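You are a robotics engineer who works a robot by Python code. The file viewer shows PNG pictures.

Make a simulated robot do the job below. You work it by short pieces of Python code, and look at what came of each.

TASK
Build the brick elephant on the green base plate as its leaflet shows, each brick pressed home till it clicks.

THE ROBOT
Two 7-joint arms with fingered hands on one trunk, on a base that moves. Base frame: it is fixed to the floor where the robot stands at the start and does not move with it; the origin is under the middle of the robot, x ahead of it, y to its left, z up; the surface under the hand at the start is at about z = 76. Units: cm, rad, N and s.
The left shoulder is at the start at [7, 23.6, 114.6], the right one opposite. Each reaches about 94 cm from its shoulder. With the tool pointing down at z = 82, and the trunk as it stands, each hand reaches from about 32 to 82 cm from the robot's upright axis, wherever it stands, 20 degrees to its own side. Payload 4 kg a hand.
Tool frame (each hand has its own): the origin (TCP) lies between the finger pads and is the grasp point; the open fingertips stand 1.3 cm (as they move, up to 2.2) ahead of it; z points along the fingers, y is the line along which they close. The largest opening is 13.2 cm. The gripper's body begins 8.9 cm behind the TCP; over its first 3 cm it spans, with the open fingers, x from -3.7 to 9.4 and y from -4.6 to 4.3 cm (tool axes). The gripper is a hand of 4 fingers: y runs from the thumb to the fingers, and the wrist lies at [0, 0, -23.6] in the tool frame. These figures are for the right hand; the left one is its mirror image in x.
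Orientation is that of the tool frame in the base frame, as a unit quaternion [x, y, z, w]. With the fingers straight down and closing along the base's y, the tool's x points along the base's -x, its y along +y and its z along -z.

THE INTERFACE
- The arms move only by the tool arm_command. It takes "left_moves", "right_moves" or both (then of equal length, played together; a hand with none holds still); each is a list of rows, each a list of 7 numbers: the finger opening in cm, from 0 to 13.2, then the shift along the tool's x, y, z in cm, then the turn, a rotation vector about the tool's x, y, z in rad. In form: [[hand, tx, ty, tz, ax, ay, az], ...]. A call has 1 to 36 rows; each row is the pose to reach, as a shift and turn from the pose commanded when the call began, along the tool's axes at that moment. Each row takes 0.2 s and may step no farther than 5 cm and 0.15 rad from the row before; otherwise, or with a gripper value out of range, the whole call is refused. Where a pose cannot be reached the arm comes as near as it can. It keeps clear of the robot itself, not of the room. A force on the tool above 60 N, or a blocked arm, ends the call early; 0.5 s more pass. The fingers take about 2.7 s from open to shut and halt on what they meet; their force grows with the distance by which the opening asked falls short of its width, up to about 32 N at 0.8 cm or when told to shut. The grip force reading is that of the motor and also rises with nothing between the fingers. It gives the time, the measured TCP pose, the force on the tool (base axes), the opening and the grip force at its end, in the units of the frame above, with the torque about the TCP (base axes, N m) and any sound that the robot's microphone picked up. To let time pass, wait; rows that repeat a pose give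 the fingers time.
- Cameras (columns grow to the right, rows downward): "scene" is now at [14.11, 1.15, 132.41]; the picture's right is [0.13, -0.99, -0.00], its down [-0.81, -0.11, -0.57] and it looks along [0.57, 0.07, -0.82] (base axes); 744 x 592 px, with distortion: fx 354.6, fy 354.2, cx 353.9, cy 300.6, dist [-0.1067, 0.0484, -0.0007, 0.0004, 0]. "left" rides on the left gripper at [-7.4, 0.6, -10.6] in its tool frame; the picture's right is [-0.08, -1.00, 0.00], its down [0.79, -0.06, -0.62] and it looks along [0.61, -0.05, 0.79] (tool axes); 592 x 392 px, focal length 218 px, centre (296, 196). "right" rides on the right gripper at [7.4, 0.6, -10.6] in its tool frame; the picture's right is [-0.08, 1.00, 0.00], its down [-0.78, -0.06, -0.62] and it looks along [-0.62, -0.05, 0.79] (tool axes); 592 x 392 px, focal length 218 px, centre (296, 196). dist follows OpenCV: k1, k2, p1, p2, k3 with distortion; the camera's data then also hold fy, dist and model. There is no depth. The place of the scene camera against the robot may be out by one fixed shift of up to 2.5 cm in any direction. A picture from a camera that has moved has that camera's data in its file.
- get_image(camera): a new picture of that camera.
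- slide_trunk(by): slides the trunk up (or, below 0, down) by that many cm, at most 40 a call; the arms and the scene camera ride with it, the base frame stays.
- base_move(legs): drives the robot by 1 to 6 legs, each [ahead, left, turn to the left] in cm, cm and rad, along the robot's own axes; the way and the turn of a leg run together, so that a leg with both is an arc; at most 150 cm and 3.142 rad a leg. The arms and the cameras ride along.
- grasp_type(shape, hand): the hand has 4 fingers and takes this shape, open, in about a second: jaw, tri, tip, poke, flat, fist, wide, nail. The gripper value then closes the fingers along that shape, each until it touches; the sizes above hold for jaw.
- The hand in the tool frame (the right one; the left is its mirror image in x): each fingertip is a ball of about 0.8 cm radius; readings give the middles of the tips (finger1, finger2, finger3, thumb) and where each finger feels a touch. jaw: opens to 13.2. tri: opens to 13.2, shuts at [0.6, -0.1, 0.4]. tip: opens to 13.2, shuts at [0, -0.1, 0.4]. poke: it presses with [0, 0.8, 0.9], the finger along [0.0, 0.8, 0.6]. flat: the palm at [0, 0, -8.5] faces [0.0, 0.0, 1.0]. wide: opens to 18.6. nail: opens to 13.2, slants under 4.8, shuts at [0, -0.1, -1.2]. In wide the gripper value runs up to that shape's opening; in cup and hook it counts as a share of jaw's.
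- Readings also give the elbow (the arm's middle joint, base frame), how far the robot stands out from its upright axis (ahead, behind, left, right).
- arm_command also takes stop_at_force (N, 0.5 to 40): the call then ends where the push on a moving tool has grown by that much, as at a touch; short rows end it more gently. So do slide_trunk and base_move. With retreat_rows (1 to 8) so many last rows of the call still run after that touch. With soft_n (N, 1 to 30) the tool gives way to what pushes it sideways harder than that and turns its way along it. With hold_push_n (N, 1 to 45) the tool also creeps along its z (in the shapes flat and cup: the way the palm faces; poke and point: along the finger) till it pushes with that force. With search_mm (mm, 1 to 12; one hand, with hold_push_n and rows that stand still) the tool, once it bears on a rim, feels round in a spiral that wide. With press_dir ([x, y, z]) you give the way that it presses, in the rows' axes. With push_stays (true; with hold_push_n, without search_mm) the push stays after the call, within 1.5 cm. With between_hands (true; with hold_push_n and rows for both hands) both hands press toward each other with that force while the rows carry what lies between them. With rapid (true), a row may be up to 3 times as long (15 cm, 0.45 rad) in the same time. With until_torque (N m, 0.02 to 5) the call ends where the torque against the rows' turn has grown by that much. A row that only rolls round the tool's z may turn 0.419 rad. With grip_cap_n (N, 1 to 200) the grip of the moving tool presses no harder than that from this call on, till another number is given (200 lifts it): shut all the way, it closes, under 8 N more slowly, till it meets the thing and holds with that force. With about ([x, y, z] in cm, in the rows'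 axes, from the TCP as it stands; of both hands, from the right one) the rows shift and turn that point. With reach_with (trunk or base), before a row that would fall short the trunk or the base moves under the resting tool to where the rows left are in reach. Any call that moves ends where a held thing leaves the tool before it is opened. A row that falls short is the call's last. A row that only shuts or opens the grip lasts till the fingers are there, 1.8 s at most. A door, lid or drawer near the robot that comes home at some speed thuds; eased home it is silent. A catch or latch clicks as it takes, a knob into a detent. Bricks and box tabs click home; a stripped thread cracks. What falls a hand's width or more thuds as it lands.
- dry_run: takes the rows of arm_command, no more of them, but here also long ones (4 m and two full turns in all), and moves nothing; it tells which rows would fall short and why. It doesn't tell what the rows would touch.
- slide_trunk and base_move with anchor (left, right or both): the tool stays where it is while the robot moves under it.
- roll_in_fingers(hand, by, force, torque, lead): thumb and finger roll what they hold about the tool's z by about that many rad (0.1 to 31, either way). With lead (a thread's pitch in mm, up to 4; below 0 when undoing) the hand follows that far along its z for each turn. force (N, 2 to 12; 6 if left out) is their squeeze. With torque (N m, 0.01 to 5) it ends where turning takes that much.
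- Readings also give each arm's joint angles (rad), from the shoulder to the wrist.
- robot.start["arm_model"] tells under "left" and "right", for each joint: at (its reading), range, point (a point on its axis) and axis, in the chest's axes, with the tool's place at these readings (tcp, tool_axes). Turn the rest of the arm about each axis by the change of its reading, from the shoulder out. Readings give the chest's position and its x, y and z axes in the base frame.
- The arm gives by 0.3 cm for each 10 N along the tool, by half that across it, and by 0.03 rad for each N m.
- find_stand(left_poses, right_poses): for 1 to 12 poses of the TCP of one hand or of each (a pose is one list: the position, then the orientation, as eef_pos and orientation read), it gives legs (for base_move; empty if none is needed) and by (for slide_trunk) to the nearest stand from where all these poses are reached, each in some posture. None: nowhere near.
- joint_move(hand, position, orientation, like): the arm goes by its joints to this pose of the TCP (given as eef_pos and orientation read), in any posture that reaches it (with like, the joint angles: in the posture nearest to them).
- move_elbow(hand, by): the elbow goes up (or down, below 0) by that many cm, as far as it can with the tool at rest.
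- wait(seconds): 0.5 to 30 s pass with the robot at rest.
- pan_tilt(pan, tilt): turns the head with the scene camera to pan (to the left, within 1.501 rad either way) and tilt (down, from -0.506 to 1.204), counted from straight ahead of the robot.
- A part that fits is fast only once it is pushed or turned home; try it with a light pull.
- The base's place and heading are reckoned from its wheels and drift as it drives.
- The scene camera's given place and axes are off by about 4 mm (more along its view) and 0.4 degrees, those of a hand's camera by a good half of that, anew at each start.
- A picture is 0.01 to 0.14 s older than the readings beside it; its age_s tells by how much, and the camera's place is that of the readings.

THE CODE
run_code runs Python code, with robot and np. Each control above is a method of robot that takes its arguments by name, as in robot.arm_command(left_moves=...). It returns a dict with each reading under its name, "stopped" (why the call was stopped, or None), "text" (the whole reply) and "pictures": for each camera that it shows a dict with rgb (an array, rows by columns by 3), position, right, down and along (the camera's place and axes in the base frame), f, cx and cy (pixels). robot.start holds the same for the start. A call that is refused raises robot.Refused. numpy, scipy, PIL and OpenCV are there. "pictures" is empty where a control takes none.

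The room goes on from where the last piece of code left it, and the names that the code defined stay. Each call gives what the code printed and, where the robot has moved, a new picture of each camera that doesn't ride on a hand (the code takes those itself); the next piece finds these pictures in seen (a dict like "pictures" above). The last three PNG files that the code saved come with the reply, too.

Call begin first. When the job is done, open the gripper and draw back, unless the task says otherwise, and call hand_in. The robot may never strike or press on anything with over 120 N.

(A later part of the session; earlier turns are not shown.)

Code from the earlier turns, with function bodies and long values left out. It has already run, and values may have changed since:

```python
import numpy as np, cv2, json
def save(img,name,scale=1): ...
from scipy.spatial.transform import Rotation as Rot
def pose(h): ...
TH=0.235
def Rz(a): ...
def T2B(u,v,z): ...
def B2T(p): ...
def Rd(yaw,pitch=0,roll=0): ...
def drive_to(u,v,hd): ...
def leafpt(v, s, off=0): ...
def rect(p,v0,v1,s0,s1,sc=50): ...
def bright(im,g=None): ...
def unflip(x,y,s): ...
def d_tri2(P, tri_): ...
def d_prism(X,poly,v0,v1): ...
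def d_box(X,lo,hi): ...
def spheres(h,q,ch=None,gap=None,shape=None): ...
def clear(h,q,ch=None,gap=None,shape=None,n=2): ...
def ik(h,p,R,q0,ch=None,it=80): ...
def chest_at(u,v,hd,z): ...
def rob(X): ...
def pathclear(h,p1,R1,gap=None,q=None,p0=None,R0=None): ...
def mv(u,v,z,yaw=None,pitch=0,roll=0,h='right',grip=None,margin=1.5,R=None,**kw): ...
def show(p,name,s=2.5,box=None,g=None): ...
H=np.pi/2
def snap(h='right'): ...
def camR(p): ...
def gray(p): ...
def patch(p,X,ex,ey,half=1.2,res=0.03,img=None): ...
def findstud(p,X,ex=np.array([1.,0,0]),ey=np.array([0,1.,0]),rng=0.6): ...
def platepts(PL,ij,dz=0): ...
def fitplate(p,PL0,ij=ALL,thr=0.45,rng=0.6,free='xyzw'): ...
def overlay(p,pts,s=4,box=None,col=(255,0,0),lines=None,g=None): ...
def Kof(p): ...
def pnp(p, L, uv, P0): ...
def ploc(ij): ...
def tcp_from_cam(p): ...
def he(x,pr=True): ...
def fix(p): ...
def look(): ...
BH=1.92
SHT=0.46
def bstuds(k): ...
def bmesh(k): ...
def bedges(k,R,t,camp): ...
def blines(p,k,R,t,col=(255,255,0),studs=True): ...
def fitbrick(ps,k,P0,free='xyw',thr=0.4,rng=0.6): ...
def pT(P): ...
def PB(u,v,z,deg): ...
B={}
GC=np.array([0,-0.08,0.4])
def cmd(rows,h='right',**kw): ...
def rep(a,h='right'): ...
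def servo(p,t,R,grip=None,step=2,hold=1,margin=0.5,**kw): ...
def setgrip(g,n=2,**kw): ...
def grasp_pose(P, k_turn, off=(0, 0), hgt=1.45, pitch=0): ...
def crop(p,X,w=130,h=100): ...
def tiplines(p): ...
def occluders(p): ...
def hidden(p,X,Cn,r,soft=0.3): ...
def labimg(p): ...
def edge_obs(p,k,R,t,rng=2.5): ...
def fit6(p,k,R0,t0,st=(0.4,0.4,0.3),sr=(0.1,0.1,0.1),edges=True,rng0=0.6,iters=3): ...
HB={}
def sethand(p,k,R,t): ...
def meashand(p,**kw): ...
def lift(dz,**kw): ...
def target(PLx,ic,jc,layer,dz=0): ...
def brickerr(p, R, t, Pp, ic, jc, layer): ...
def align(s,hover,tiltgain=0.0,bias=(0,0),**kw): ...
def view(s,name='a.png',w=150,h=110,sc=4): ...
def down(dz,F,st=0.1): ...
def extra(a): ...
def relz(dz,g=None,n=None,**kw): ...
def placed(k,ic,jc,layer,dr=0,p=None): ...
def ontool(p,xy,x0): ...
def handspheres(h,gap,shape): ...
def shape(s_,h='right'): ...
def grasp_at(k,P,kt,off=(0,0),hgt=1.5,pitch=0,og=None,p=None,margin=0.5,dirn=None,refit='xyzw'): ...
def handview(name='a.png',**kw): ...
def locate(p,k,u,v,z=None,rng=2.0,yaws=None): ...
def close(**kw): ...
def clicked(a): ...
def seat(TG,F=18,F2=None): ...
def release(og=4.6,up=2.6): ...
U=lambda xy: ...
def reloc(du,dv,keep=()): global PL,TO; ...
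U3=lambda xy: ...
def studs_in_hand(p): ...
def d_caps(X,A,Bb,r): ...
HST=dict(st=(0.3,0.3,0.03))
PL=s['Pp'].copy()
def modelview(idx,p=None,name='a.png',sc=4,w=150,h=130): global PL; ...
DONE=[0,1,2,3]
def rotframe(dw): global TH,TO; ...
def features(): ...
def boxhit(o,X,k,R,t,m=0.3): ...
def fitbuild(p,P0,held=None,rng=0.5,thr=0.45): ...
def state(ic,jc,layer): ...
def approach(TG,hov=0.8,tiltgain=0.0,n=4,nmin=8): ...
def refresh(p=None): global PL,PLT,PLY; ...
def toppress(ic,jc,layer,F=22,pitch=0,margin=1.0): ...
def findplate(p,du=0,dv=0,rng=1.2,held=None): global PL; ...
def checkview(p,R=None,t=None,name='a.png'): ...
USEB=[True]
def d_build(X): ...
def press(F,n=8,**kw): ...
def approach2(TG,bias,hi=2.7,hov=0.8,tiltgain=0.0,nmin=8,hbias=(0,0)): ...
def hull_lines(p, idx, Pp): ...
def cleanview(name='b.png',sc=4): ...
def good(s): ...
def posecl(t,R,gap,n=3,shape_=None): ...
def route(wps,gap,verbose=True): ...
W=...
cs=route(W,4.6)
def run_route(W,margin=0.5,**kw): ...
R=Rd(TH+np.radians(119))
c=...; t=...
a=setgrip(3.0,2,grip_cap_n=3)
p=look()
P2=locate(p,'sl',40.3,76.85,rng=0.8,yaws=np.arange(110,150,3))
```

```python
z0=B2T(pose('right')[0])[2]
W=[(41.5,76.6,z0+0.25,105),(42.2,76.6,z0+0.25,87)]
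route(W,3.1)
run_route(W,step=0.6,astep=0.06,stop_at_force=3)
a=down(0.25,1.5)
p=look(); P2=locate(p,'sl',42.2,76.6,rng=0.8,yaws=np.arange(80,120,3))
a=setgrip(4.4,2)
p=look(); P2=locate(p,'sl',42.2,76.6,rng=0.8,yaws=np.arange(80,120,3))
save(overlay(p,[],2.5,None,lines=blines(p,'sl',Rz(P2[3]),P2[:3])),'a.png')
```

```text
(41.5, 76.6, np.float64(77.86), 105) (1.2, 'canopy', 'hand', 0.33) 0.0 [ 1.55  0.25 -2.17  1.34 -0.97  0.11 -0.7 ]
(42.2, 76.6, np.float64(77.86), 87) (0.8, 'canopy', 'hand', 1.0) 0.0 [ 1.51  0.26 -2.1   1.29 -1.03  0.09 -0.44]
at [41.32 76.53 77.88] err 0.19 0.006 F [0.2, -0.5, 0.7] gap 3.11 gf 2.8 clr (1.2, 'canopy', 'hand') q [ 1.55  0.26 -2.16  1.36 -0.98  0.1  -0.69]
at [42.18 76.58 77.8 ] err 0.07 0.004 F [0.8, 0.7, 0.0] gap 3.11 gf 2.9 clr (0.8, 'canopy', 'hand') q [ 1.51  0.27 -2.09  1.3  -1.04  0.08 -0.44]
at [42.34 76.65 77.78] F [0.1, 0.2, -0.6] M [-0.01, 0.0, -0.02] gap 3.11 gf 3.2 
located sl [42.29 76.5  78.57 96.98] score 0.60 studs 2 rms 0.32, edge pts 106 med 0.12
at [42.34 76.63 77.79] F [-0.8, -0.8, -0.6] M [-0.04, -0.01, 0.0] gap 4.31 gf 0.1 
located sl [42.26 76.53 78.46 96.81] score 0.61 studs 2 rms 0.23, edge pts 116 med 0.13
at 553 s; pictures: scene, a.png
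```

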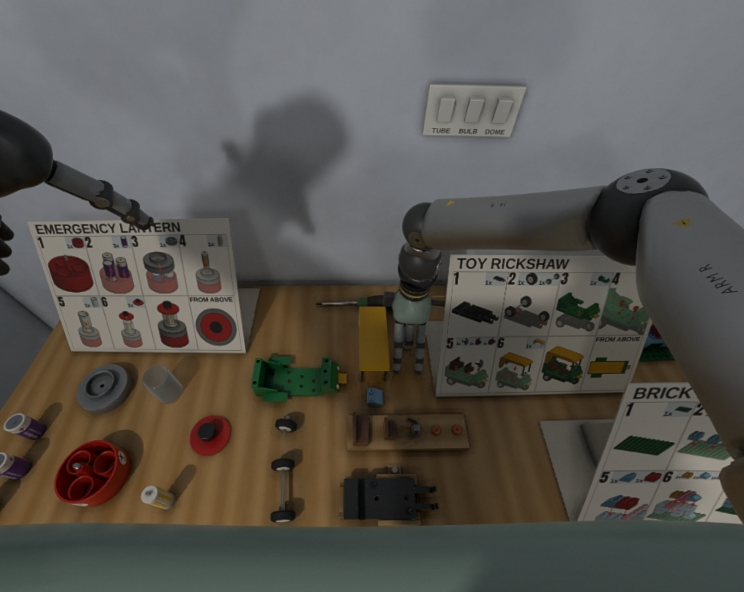

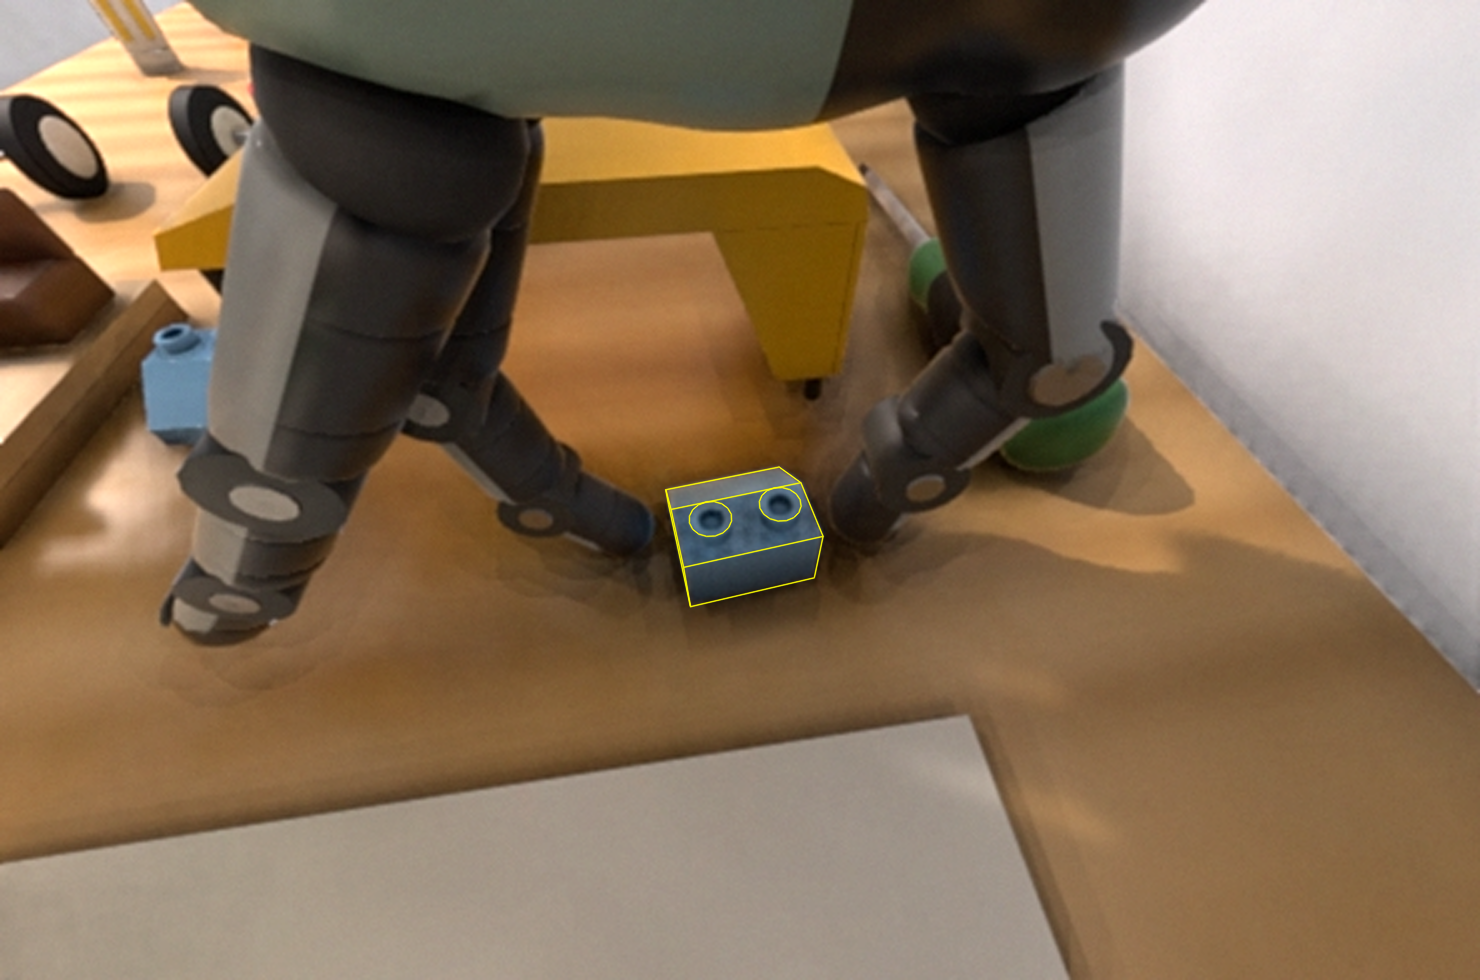

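```python
p,Rb,tb=grasp_at('sl',P2,0,off=(-0.25,0),hgt=1.45,pitch=0,og=4.4,p=p,dirn=2,margin=0.3)
a=close(grip_cap_n=200)
handview(None,**HST)
lift(1.5)
im=handview('a.png',**HST)
```

```text
at [42.12 76.38 79.51] F [0.1, -0.8, 0.2] M [-0.01, 0.03, -0.02] gap 4.31 gf 0.1 
brick [42.22 76.63 78.53 96.94] studs 2 rms 0.17, edge pts 104 med 0.11
at [42.1  76.41 77.82] F [-0.1, 0.0, 0.4] M [0.04, 0.02, 0.01] gap 4.31 gf 0.1 
pinch point in brick frame [-0.24  0.04  1.45] studs 2 rms 0.19, edge pts 99 med 0.11
at [42.11 76.41 77.86] F [-0.2, 0.9, -0.1] M [-0.03, -0.02, -0.02] gap 2.71 gf 31.9 
at [42.11 76.41 77.86] F [-1.4, -0.1, -0.3] M [-0.01, -0.02, 0.01] gap 2.71 gf 32.2 
at [42.11 76.41 77.86] F [0.1, 0.7, 0.1] M [0.03, 0.01, -0.03] gap 2.71 gf 31.4 
at [42.11 76.42 77.86] F [-0.2, 0.2, 0.0] M [0.01, 0.0, 0.01] gap 2.71 gf 32.3 
  touch [None, [0.02, 1.56, 0.52], None, [-0.03, -1.45, 0.26]] tips [[2.33, 7.99, 0.29], [-0.03, 2.04, 0.5], [-2.3, 7.87, 0.33], [-0.03, -2.17, 0.25]]
in hand [-0.24  0.11 -0.55] moved [-0.01  0.22 -0.02] turned deg [ 1.44 -0.52 -0.12] studs 2 rms 0.20, edge pts 76 med 0.08
  tilt of brick deg 2.0
at [42.21 76.44 79.52] F [-0.9, 0.3, 0.3] M [0.0, -0.02, 0.01] gap 2.71 gf 31.6 
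in hand [-0.23  0.11 -0.56] moved [ 0.01  0.   -0.01] turned deg [0.04 0.01 0.07] studs 2 rms 0.16, edge pts 74 med 0.08
  tilt of brick deg 1.9
at 560 s; pictures: scene, a.png
```

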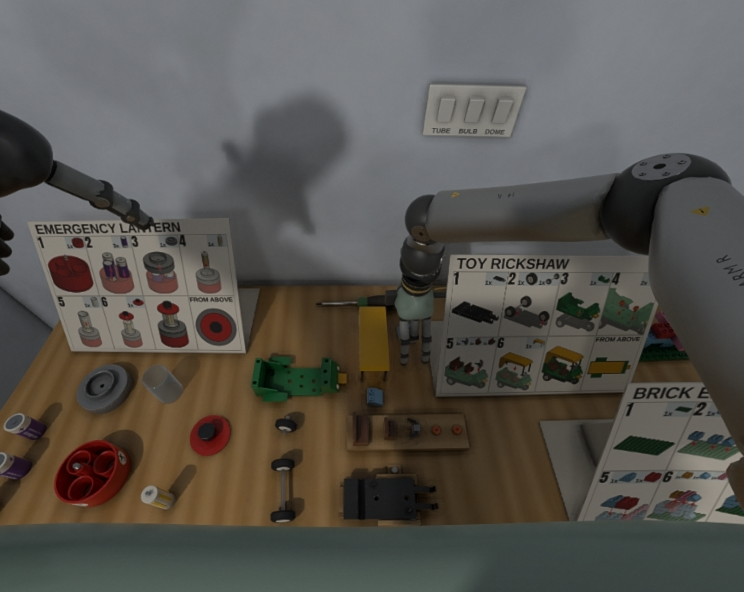

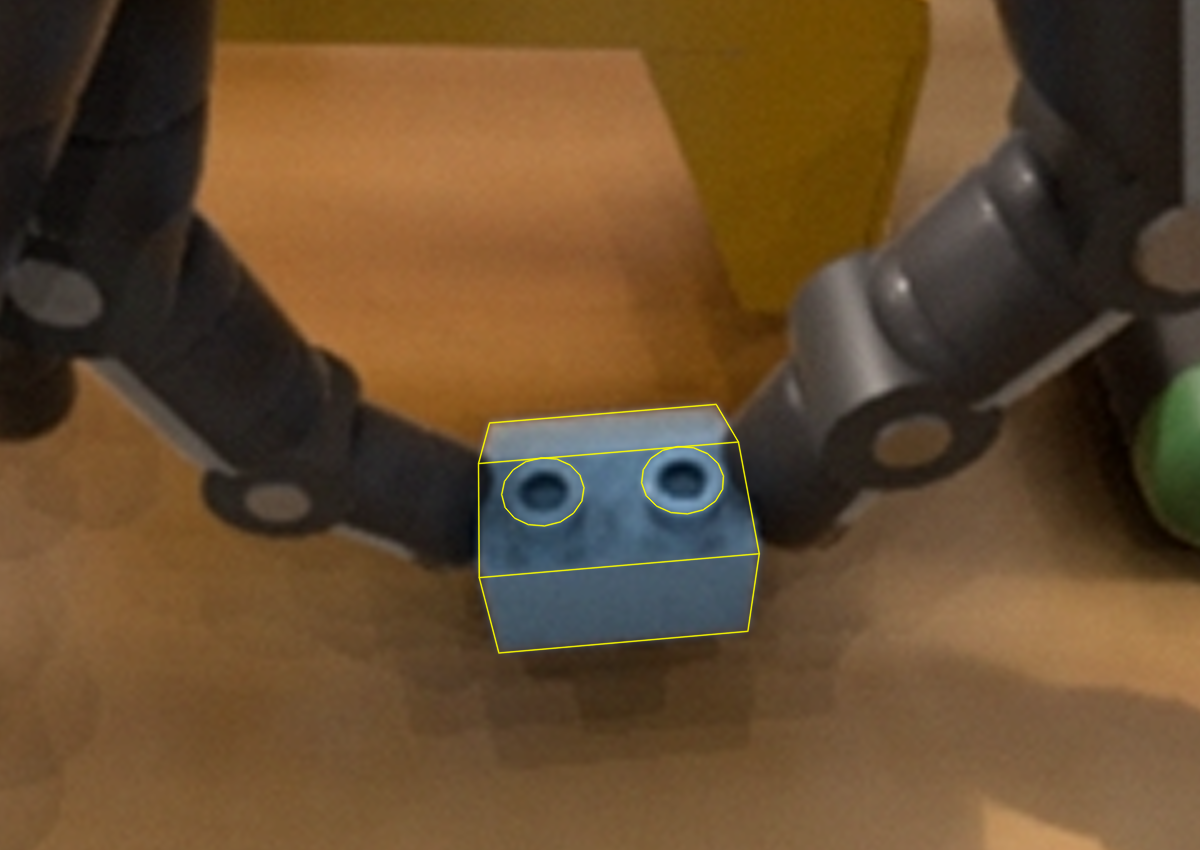

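```python
W=[(43.2,76.6,81,92),(45,77,84.5,90,-0.03),(47,78,86,90,-0.05),(47.5,79,95,90,-0.05),(47.5,83,98,90),(40,84,104,90),(36,82,113,90),(26,68,117,90)]
cs=route(W,2.8)
assert min(c[0] for c in cs)>1.0
run_route(W[:3],step=1.5,stop_at_force=3); run_route(W[3:])
handview(None,**HST)
drive_to(-13,42,0); mv(38,15,114,H); mv(40,15,91,H)
p=look(); R,t=meashand(p,**HST); findplate(p,held=('sl',R,t)); checkview(p,R,t)
```

```text
(43.2, 76.6, 81, 92) (1.5, 'rickcard', 'wrist', 0.5) 0.0 [ 1.57  0.27 -2.09  1.3  -1.07  0.13 -0.52]
(45, 77, 84.5, 90, -0.03) (1.7, 'canopy', 'hand', 0.5) 0.0 [ 1.62  0.22 -2.07  1.25 -1.14  0.18 -0.51]
(47, 78, 86, 90, -0.05) (2.9, 'canopy', 'hand', 0.5) 0.0 [ 1.63  0.14 -2.09  1.12 -1.18  0.24 -0.55]
(47.5, 79, 95, 90, -0.05) (2.3, 'rickcard', 'hand', 0.5) 0.0 [ 1.78  0.14 -2.03  1.16 -1.3   0.34 -0.55]
(47.5, 83, 98, 90) (4.3, 'rickcard', 'hand', 0.33) 0.0 [ 1.81  0.09 -1.99  1.12 -1.32  0.39 -0.53]
(40, 84, 104, 90) (6.7, 'rickcard', 'hand', 0.17) 0.0 [ 1.92  0.22 -1.84  1.5  -1.41  0.35 -0.29]
(36, 82, 113, 90) (11.6, 'rickcard', 'hand', 0.17) 0.0 [ 2.15  0.3  -1.84  1.67 -1.43  0.54 -0.22]
(26, 68, 117, 90) (12.9, 'rickcard', 'hand', 0.27) 0.0 [ 2.44  0.74 -1.92  2.17 -1.45  0.67 -0.2 ]
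at [43.27 76.74 80.93] err 0.17 0.003 F [-0.8, 0.1, 0.1] gap 2.71 gf 31.0 clr (1.5, 'rickcard', 'wrist') q [ 1.57  0.27 -2.08  1.31 -1.07  0.12 -0.52]
at [44.8  76.84 84.43] err 0.26 0.002 F [-0.3, -0.1, -0.7] gap 2.71 gf 32.3 clr (1.6, 'canopy', 'hand') q [ 1.62  0.23 -2.08  1.27 -1.13  0.18 -0.49]
at [47.14 78.07 85.96] err 0.16 0.005 F [-0.8, -0.8, 0.1] gap 2.71 gf 32.2 clr (2.9, 'canopy', 'hand') q [ 1.64  0.15 -2.09  1.14 -1.17  0.24 -0.53]
at [47.39 78.93 95.04] err 0.13 0.003 F [-0.1, -0.3, -0.2] gap 2.71 gf 31.8 clr (2.3, 'rickcard', 'hand') q [ 1.78  0.15 -2.02  1.18 -1.3   0.32 -0.54]
at [47.5  83.   98.05] err 0.05 0.004 F [0.3, -0.2, 0.2] gap 2.71 gf 32.2 clr (4.3, 'rickcard', 'hand') q [ 1.85  0.08 -2.05  1.15 -1.27  0.43 -0.49]
at [ 40.04  84.08 103.96] err 0.10 0.007 F [0.4, 0.3, 0.8] gap 2.71 gf 31.9 clr (6.8, 'rickcard', 'hand') q [ 2.05  0.19 -2.01  1.56 -1.22  0.46 -0.21]
at [ 35.93  82.   113.15] err 0.17 0.005 F [0.5, -0.3, -0.5] gap 2.71 gf 32.1 clr (11.8, 'rickcard', 'hand') q [ 2.3   0.26 -2.05  1.72 -1.2   0.66 -0.14]
at [ 26.03  68.19 116.72] err 0.34 0.002 F [-0.3, 0.2, -0.4] gap 2.69 gf 32.2 clr (13.7, 'rickcard', 'hand') q [ 2.59  0.7  -2.11  2.2  -1.28  0.7  -0.17]
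in hand [-0.23  0.08 -0.6 ] moved [ 0.   -0.03 -0.04] turned deg [-0.44  0.15  0.09] studs 2 rms 0.22, edge pts 84 med 0.19
  tilt of brick deg 1.4
base T [-13.3   41.57   0.  ] 0.0048071333271684225 None
at [ 37.99  14.85 113.65] err 0.38 0.008 F [0.3, -0.8, 0.0] gap 2.69 gf 32.1 clr (13.3, 'elcard', 'hand') q [ 2.47  0.68 -2.31  1.84 -1.29  0.61 -0.57]
at [40.06 15.18 91.28] err 0.34 0.006 F [-0.4, 0.2, 0.1] gap 2.7 gf 31.9 clr (6.6, 'build', 'hand') q [ 1.89  0.73 -2.2   1.76 -1.13  0.14 -0.57]
in hand [-0.22  0.07 -0.63] moved [ 0.   -0.01 -0.03] turned deg [ 0.24  0.19 -0.03] studs 2 rms 0.14, edge pts 78 med 0.11
plate off by [ 0.7  -0.06] yaw 0.4402861281962913 z 77.09420732430704 30 0.230192349718142
at 578 s; pictures: scene, a.png
```

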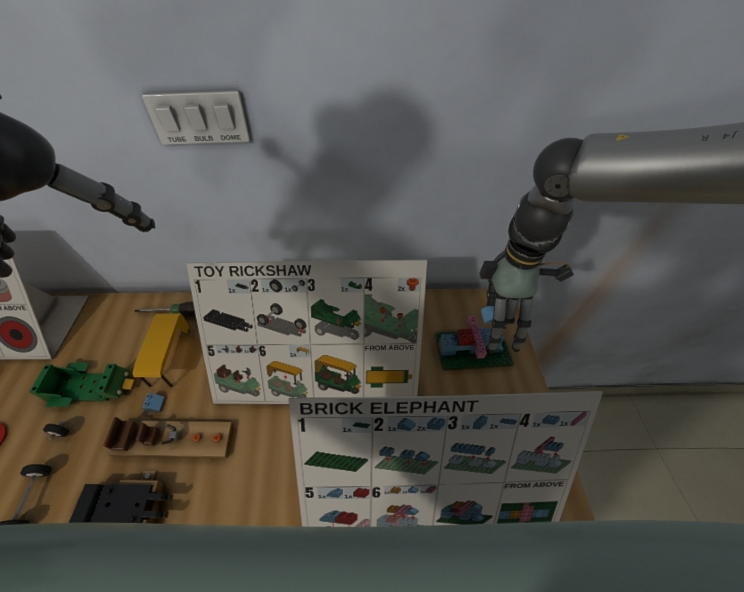

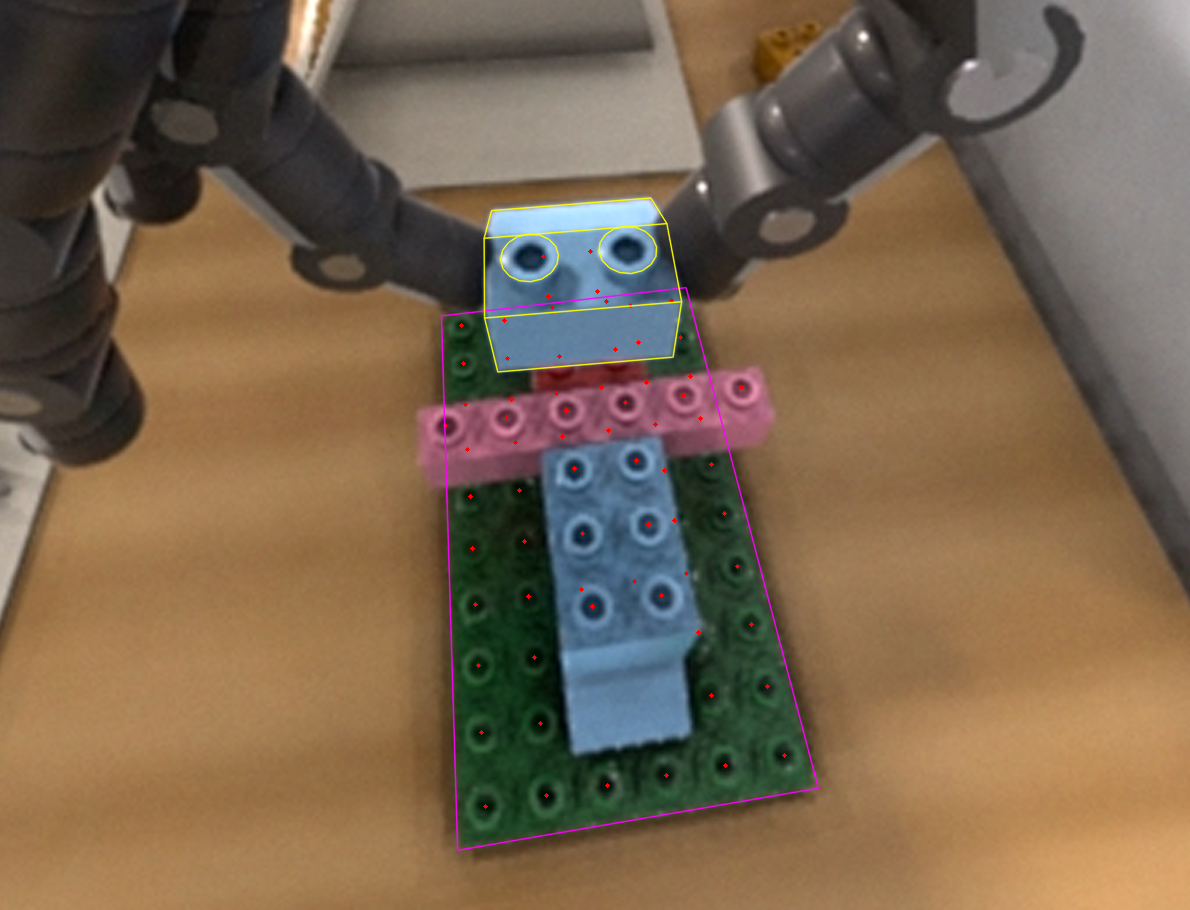

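```python
TG=(0.5,2.5,2)
tb=target(PL,*TG); Rw=Rz(PL[3]+2*H); Rt=Rw@HB['R'].T; tt=tb-Rt@HB['t']; print(B2T(tt))
Rt0=Rd(PL[3]+2*H)
for dz in (0,3,6,9):
    USEB[0]=False; print(dz,posecl(tt+[0,0,dz],Rt0,2.8)); USEB[0]=True
mv(*B2T(tt+Rz(PL[3])@[-0.25,0,4.5]),R=Rt0,margin=0.8,step=2,stop_at_force=4)
s=state(*TG); view(s)
```

```text
[39.65 21.38 82.23]
0 ([(2.0, 'rickcard', 'hand'), (9.8, 'elgus', 'hand'), (10.3, 'rickgus', 'hand')], 0.0, 0.0)
3 ([(1.8, 'rickcard', 'hand'), (10.3, 'rickgus', 'hand'), (10.5, 'elgus', 'hand')], 0.0, 0.0)
6 ([(1.8, 'rickcard', 'hand'), (10.6, 'rickgus', 'hand'), (11.3, 'elgus', 'hand')], 0.0, 0.0)
9 ([(2.2, 'rickcard', 'hand'), (11.6, 'rickgus', 'hand'), (12.0, 'elgus', 'hand')], 0.01, 0.0)
at [39.68 21.68 86.8 ] err 0.10 0.005 F [-0.3, -0.6, 0.1] gap 2.7 gf 32.2 clr (1.6, 'rickcard', 'hand') q [ 1.76  0.57 -2.16  1.7  -1.07  0.09 -0.52]
in hand [-0.25  0.07 -0.59] moved [-0.03 -0.    0.04] turned deg [-0.94 -0.07 -0.69] studs 2 rms 0.26, edge pts 78 med 0.11
plate [ 39.94  15.22  77.15 -87.11] 23 0.17 | ERR [-0.3   0.07  4.42] deg [0.62 0.59 0.53]
at 582 s; pictures: scene, a.png
```

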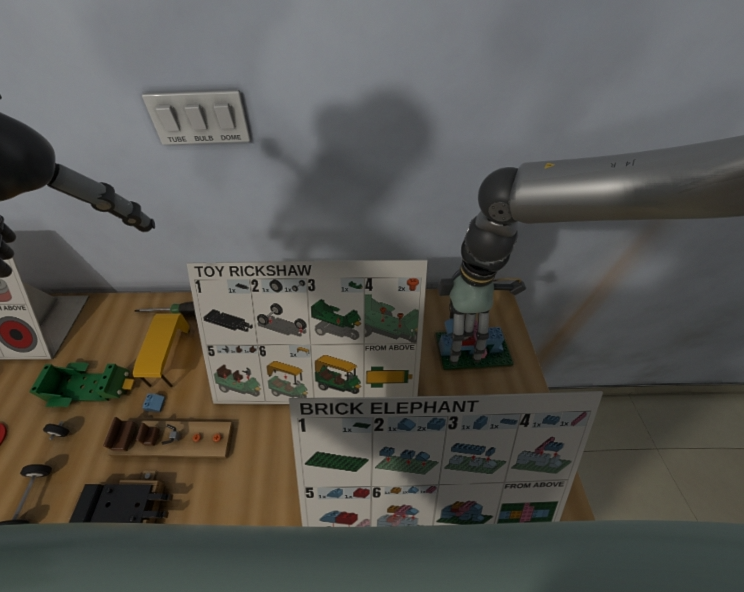

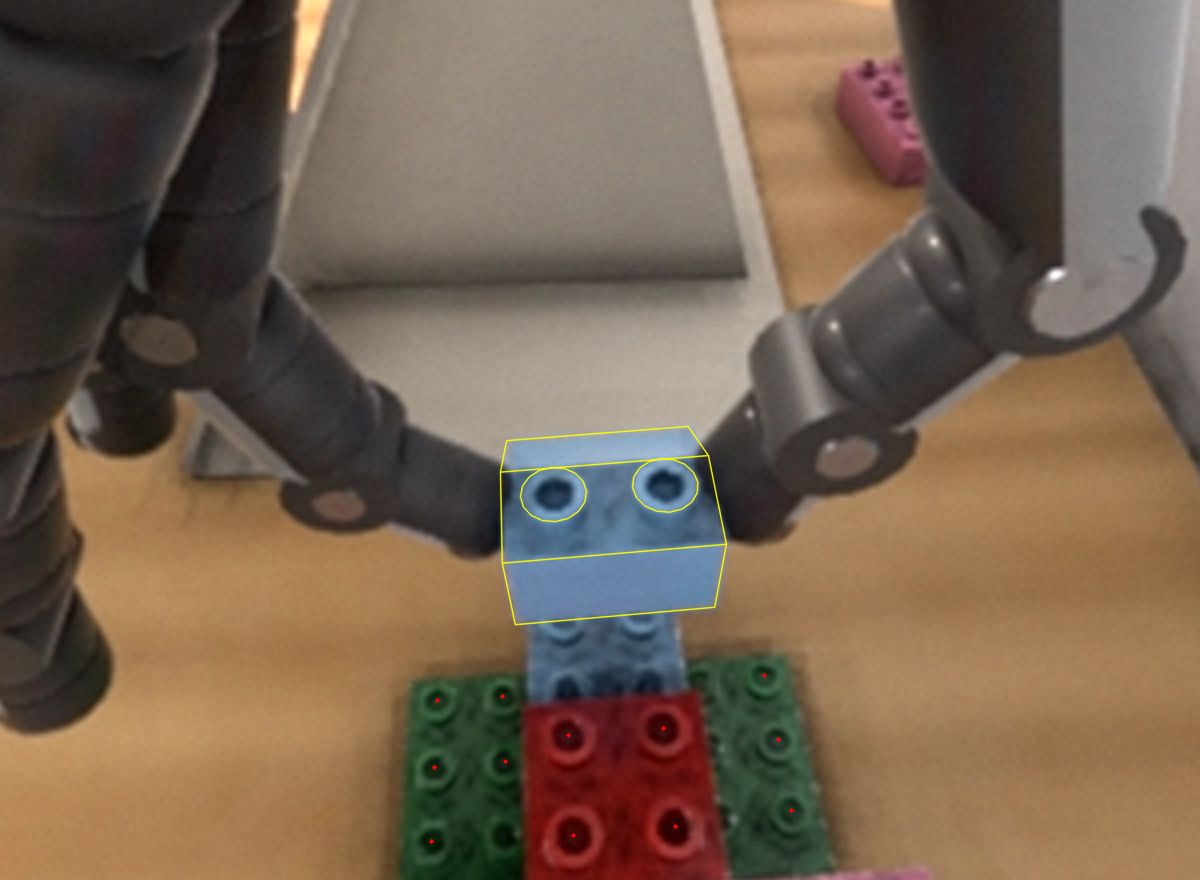

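```python
FREEZE=[False]
def state(ic,jc,layer):
    p=look()
    if FREEZE[0]: R,t=p['tR']@HB['R'],p['tp']+p['tR']@HB['t']
    else: R,t=meashand(p,**HST)
    Pp,ij,uv,e=fitbuild(p,PL,(HB['k'],R,t))
    d,ang,Rw,bot,tb=brickerr(p,R,t,Pp,ic,jc,layer)
    print('plate',pT(Pp),len(ij),round(e,2),'| ERR',d,'deg',ang)
    return dict(p=p,R=R,t=t,Pp=Pp,uv=uv,d=d,ang=ang,Rw=Rw,bot=bot,tb=tb,n=len(ij))
def avg_hand(n=3):
    Rs=[];ts=[]
    for i in range(n):
        meashand(look(),**HST); Rs.append(HB['R'].copy()); ts.append(HB['t'].copy())
    HB['R']=Rot.from_matrix(np.array(Rs)).mean().as_matrix(); HB['t']=np.mean(ts,0)
USEB[0]=False
align(s,2.7,0,bias=(-0.25,0),stop_at_force=3); avg_hand(); FREEZE[0]=True
s=approach2(TG,(-0.25,0),hbias=(-0.05,0))
view(s)
```

```text
at [39.61 21.78 85.02] F [0.7, -0.1, -1.1] M [0.0, -0.01, 0.01] gap 2.7 gf 32.0 
in hand [-0.23  0.05 -0.61] moved [ 0.02 -0.01 -0.02] turned deg [ 0.25 -1.71  0.79] studs 2 rms 0.17, edge pts 82 med 0.33
in hand [-0.22  0.05 -0.63] moved [ 0.01  0.   -0.01] turned deg [ 0.12 -0.    0.05] studs 2 rms 0.18, edge pts 83 med 0.32
in hand [-0.22  0.06 -0.64] moved [ 0.01  0.   -0.01] turned deg [-0.25 -0.05 -0.16] studs 2 rms 0.19, edge pts 80 med 0.30
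plate [ 39.95  15.3   77.23 -86.93] 24 0.25 | ERR [-0.35 -0.05  2.75] deg [ 0.94  2.33 -0.75]
at [39.78 21.37 84.77] F [0.4, 1.1, -0.6] M [0.01, 0.01, 0.02] gap 2.7 gf 32.3 
plate [ 39.99  15.08  77.18 -87.08] 22 0.27 | ERR [-0.18  0.06  2.69] deg [ 0.8   2.36 -0.25]
at [39.65 21.35 83.29] F [1.1, -0.3, 0.6] M [0.01, 0.0, 0.0] gap 2.7 gf 31.9 
plate [ 39.99  15.2   77.24 -87.1 ] 24 0.21 | ERR [-0.18 -0.07  0.99] deg [ 0.79  2.34 -0.2 ]
at [39.7  21.26 83.11] F [-0.2, -0.1, 0.0] M [-0.02, 0.01, -0.02] gap 2.7 gf 31.9 
plate [ 40.    15.13  77.14 -87.12] 21 0.22 | ERR [-0.04  0.04  0.76] deg [0.67 2.32 0.35]
at 585 s; pictures: scene, a.png
```

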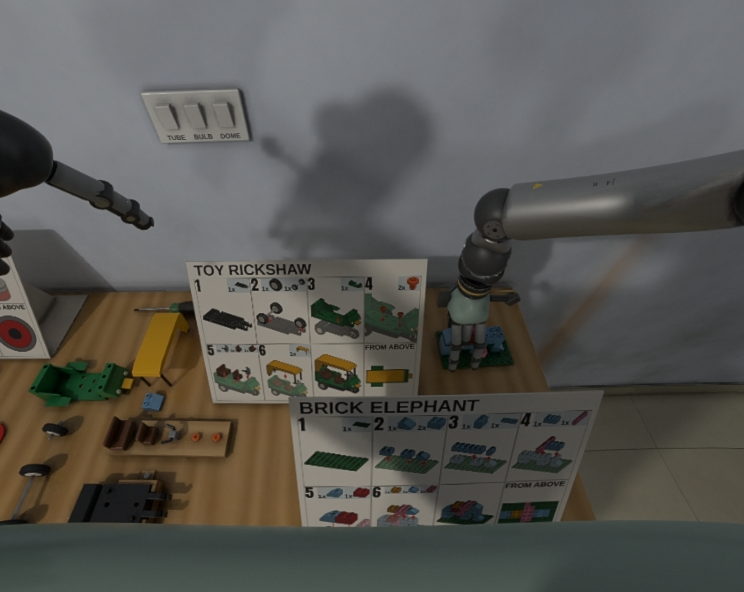

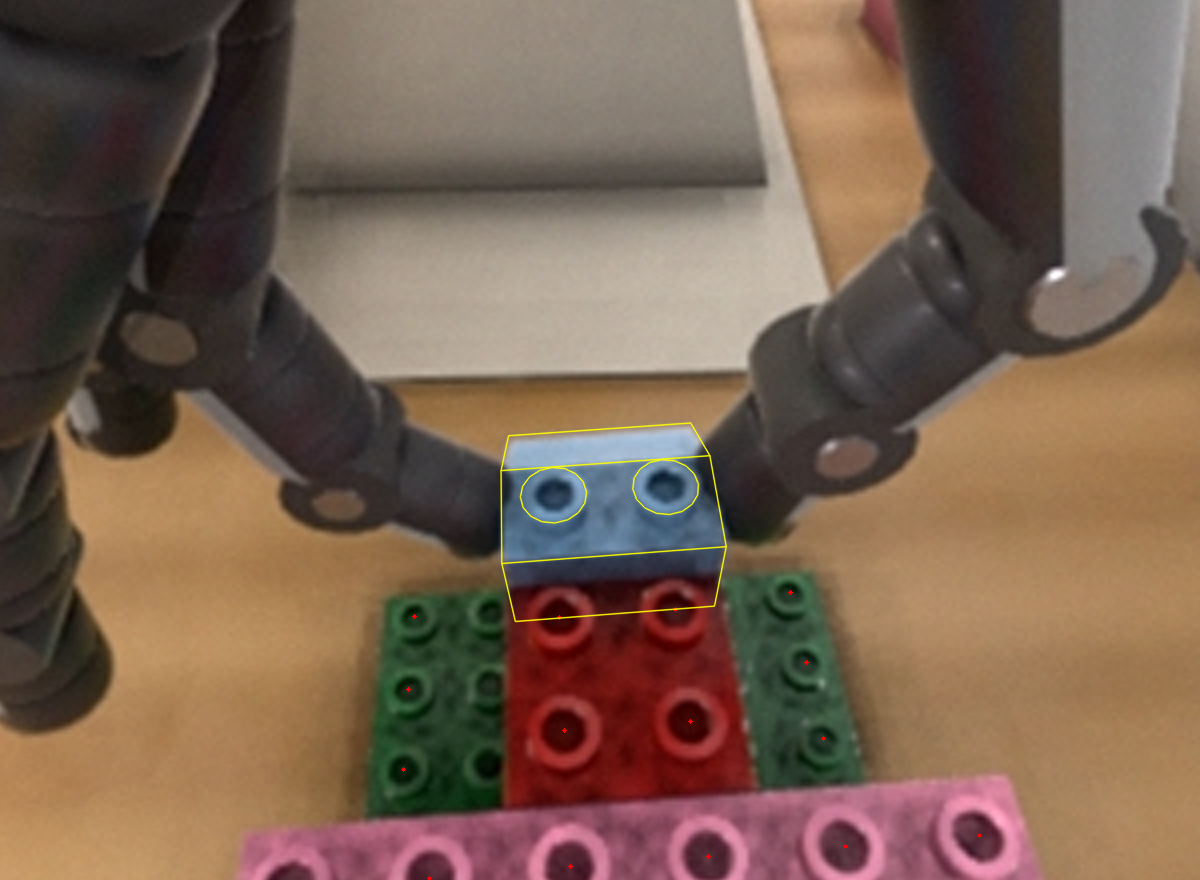

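```python
s,c=seat(TG,19,24)
print('click',c); view(s)
```

```text
at [39.7 21.3 82.6] F [0.4, -0.3, -0.3] M [0.04, -0.01, -0.01] gap 2.73 gf 32.2 STOP: stopped in row 7 (right hand): the force on the tool changed by as much as was asked; the commanded pose now lies on the row's line, as far along as the tool got
plate [ 39.98  15.22  77.12 -86.94] 21 0.24 | ERR [-0.04 -0.01  0.36] deg [0.74 2.31 0.16]
at [39.78 21.41 82.09] F [0.1, -2.0, 17.5] M [-0.03, 0.11, 0.01] gap 2.85 gf 31.4 
  > heard: click
  meanF [-0.97, -1.48, 14.53] touch [None, [-0.04, 1.6, 0.42], None, [0.02, -1.49, 0.28]]
plate [ 39.95  15.22  77.09 -86.95] 21 0.22 | ERR [-0.07  0.08 -0.1 ] deg [0.86 2.3  0.05]
click True
at 589 s; pictures: scene, a.png
```

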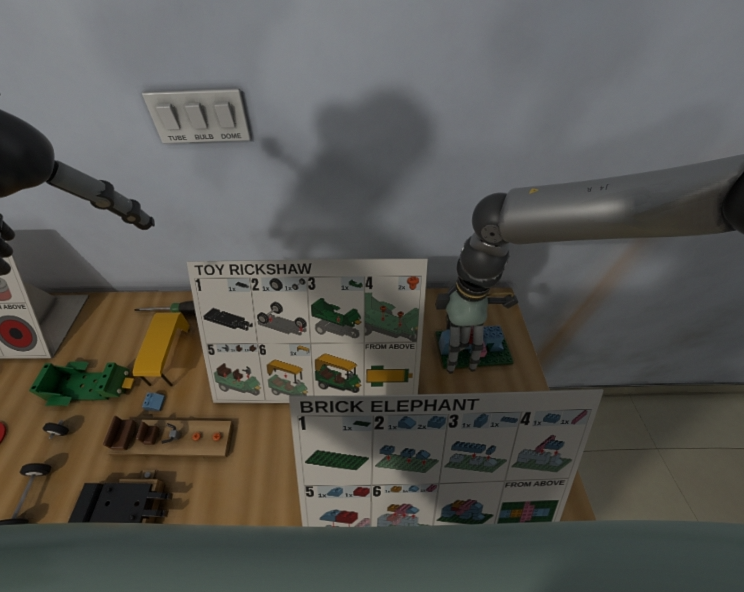

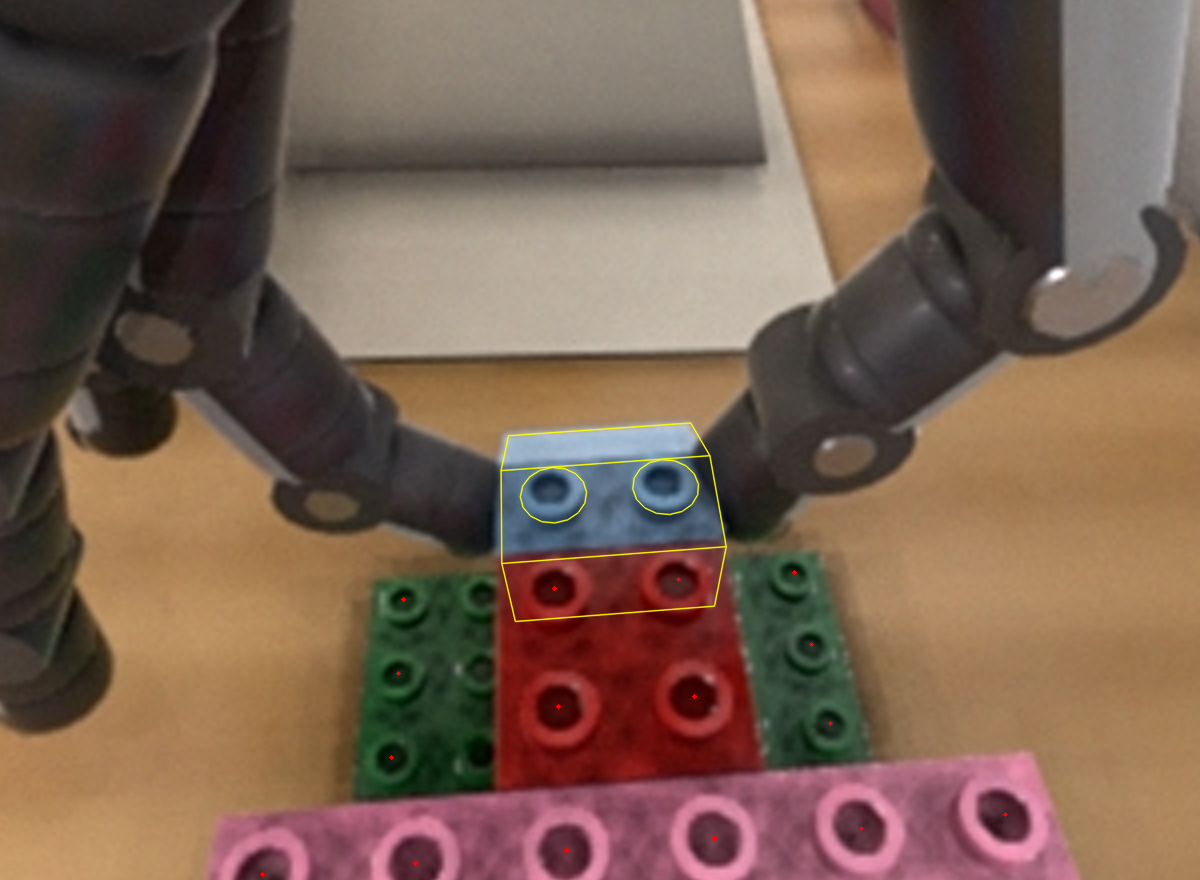

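```python
FREEZE[0]=False
USEB[0]=False
release(); DONE.append(7); USEB[0]=True
mv(40,19,87.5,H,margin=0.5); mv(40,15,90,H)
im=cleanview()
print(B2T(pose('right')[0]), {k:pT(v) for k,v in B.items() if k in('org','s1')})
```

```text
at [39.82 21.37 82.21] F [1.4, -0.6, 4.7] M [0.0, 0.09, -0.03] gap 2.85 gf 32.0 
at [39.79 21.35 82.23] F [-0.1, -0.4, -0.3] M [0.01, 0.0, 0.03] gap 4.53 gf 0.1 
at [39.76 21.25 84.59] F [-0.2, 0.6, 0.1] M [0.0, -0.06, -0.02] gap 4.53 gf 0.0 
at [39.9  19.2  87.51] err 0.22 0.006 F [0.0, -0.3, 0.2] gap 4.53 gf 0.0 clr (2.2, 'build', 'hand') q [ 1.79  0.63 -2.17  1.71 -1.08  0.11 -0.52]
at [40.05 14.92 90.07] err 0.12 0.004 F [0.1, -0.1, 1.1] gap 4.53 gf 0.0 clr (4.2, 'build', 'hand') q [ 1.85  0.72 -2.18  1.72 -1.12  0.14 -0.61]
plate [ 40.08  15.29  77.1  -86.9 ] 36 0.18
[40.05 14.92 90.07] {'org': array([51.76, 35.13, 78.88, 15.57]), 's1': array([ 26.84,  83.97,  78.46, 269.12])}
at 595 s; pictures: scene, b.png
```

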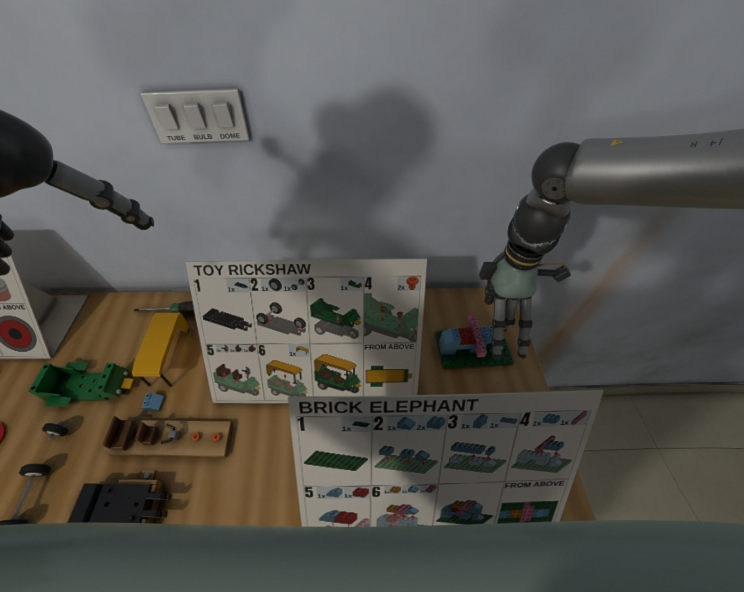

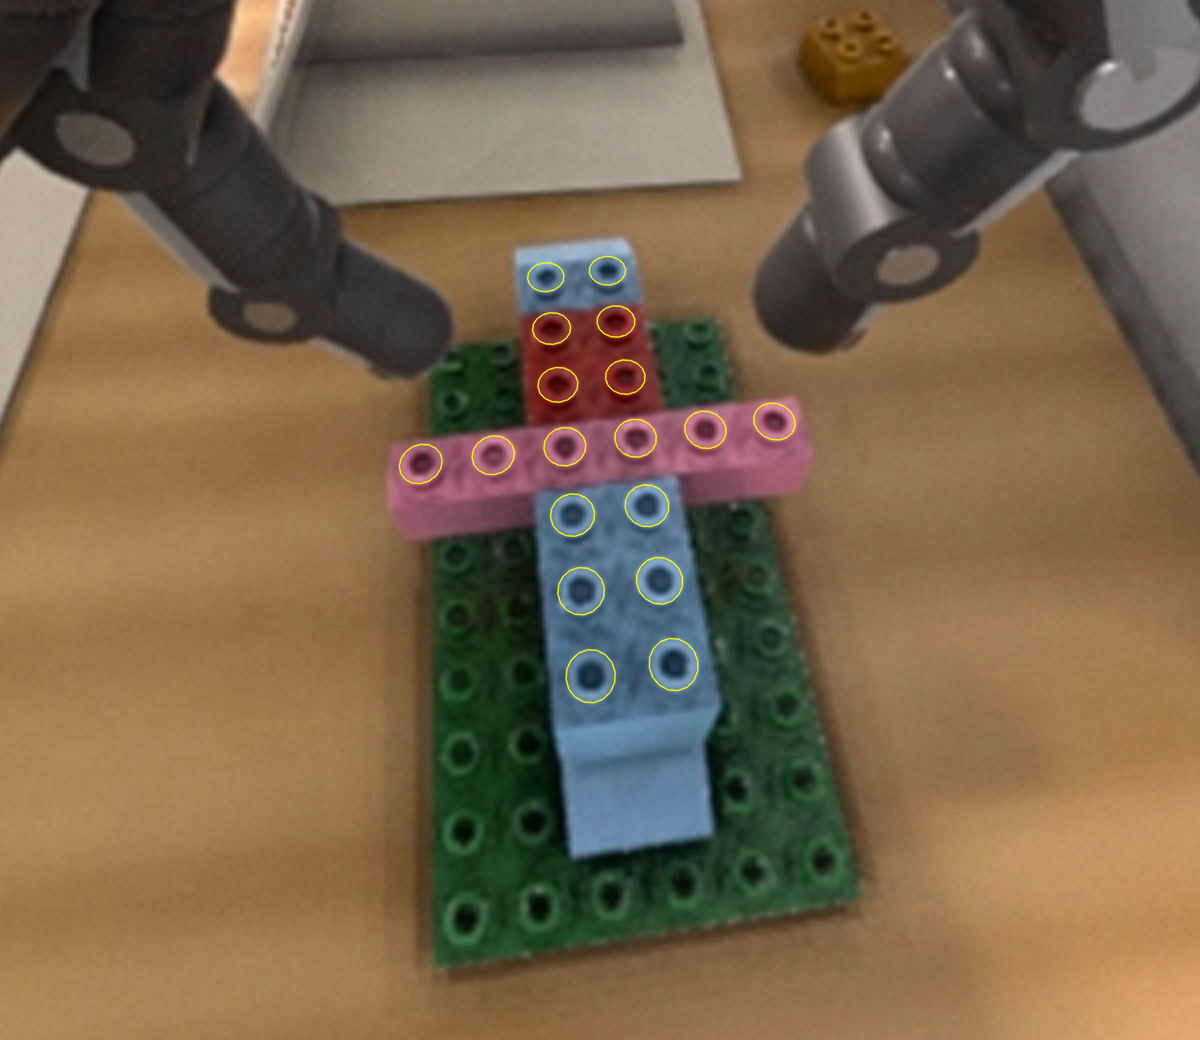

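```python
W=[(49,15,90,90),(50,30,86,90)]
cs=route(W,4.6)
run_route(W,margin=1.0)
p=look()
PO=locate(p,'22',51.8,35.2,rng=1.5); 
PK=locate(p,'24',52.8,46.6,rng=2.0,yaws=np.arange(-15,25,3))
save(overlay(p,[],2.5,None,lines=blines(p,'22',Rz(PO[3]),PO[:3])+blines(p,'24',Rz(PK[3]),PK[:3])),'a.png')
```

```text
(49, 15, 90, 90) (3.7, 'wall', 'hand', 1.0) 0.0 [ 1.78  0.5  -2.21  1.27 -1.11  0.33 -0.79]
(50, 30, 86, 90) (2.7, 'wall', 'hand', 1.0) 0.0 [ 1.65  0.18 -2.15  1.08 -1.1   0.32 -0.61]
at [48.93 14.91 90.09] err 0.15 0.006 F [0.5, 0.2, -0.3] gap 4.53 gf 0.0 clr (3.7, 'wall', 'hand') q [ 1.77  0.52 -2.17  1.28 -1.14  0.3  -0.79]
at [50.21 30.23 85.85] err 0.35 0.005 F [-0.3, 1.0, 0.2] gap 4.53 gf 0.0 clr (2.7, 'wall', 'hand') q [ 1.63  0.19 -2.1   1.07 -1.13  0.29 -0.64]
located 22 [52.09 35.88 78.44 15.15] score 0.66 studs 4 rms 0.11, edge pts 98 med 0.13
located 24 [52.95 47.24 78.44 10.73] score 0.43 studs 7 rms 0.07, edge pts 127 med 0.16
at 597 s; pictures: scene, a.png
```

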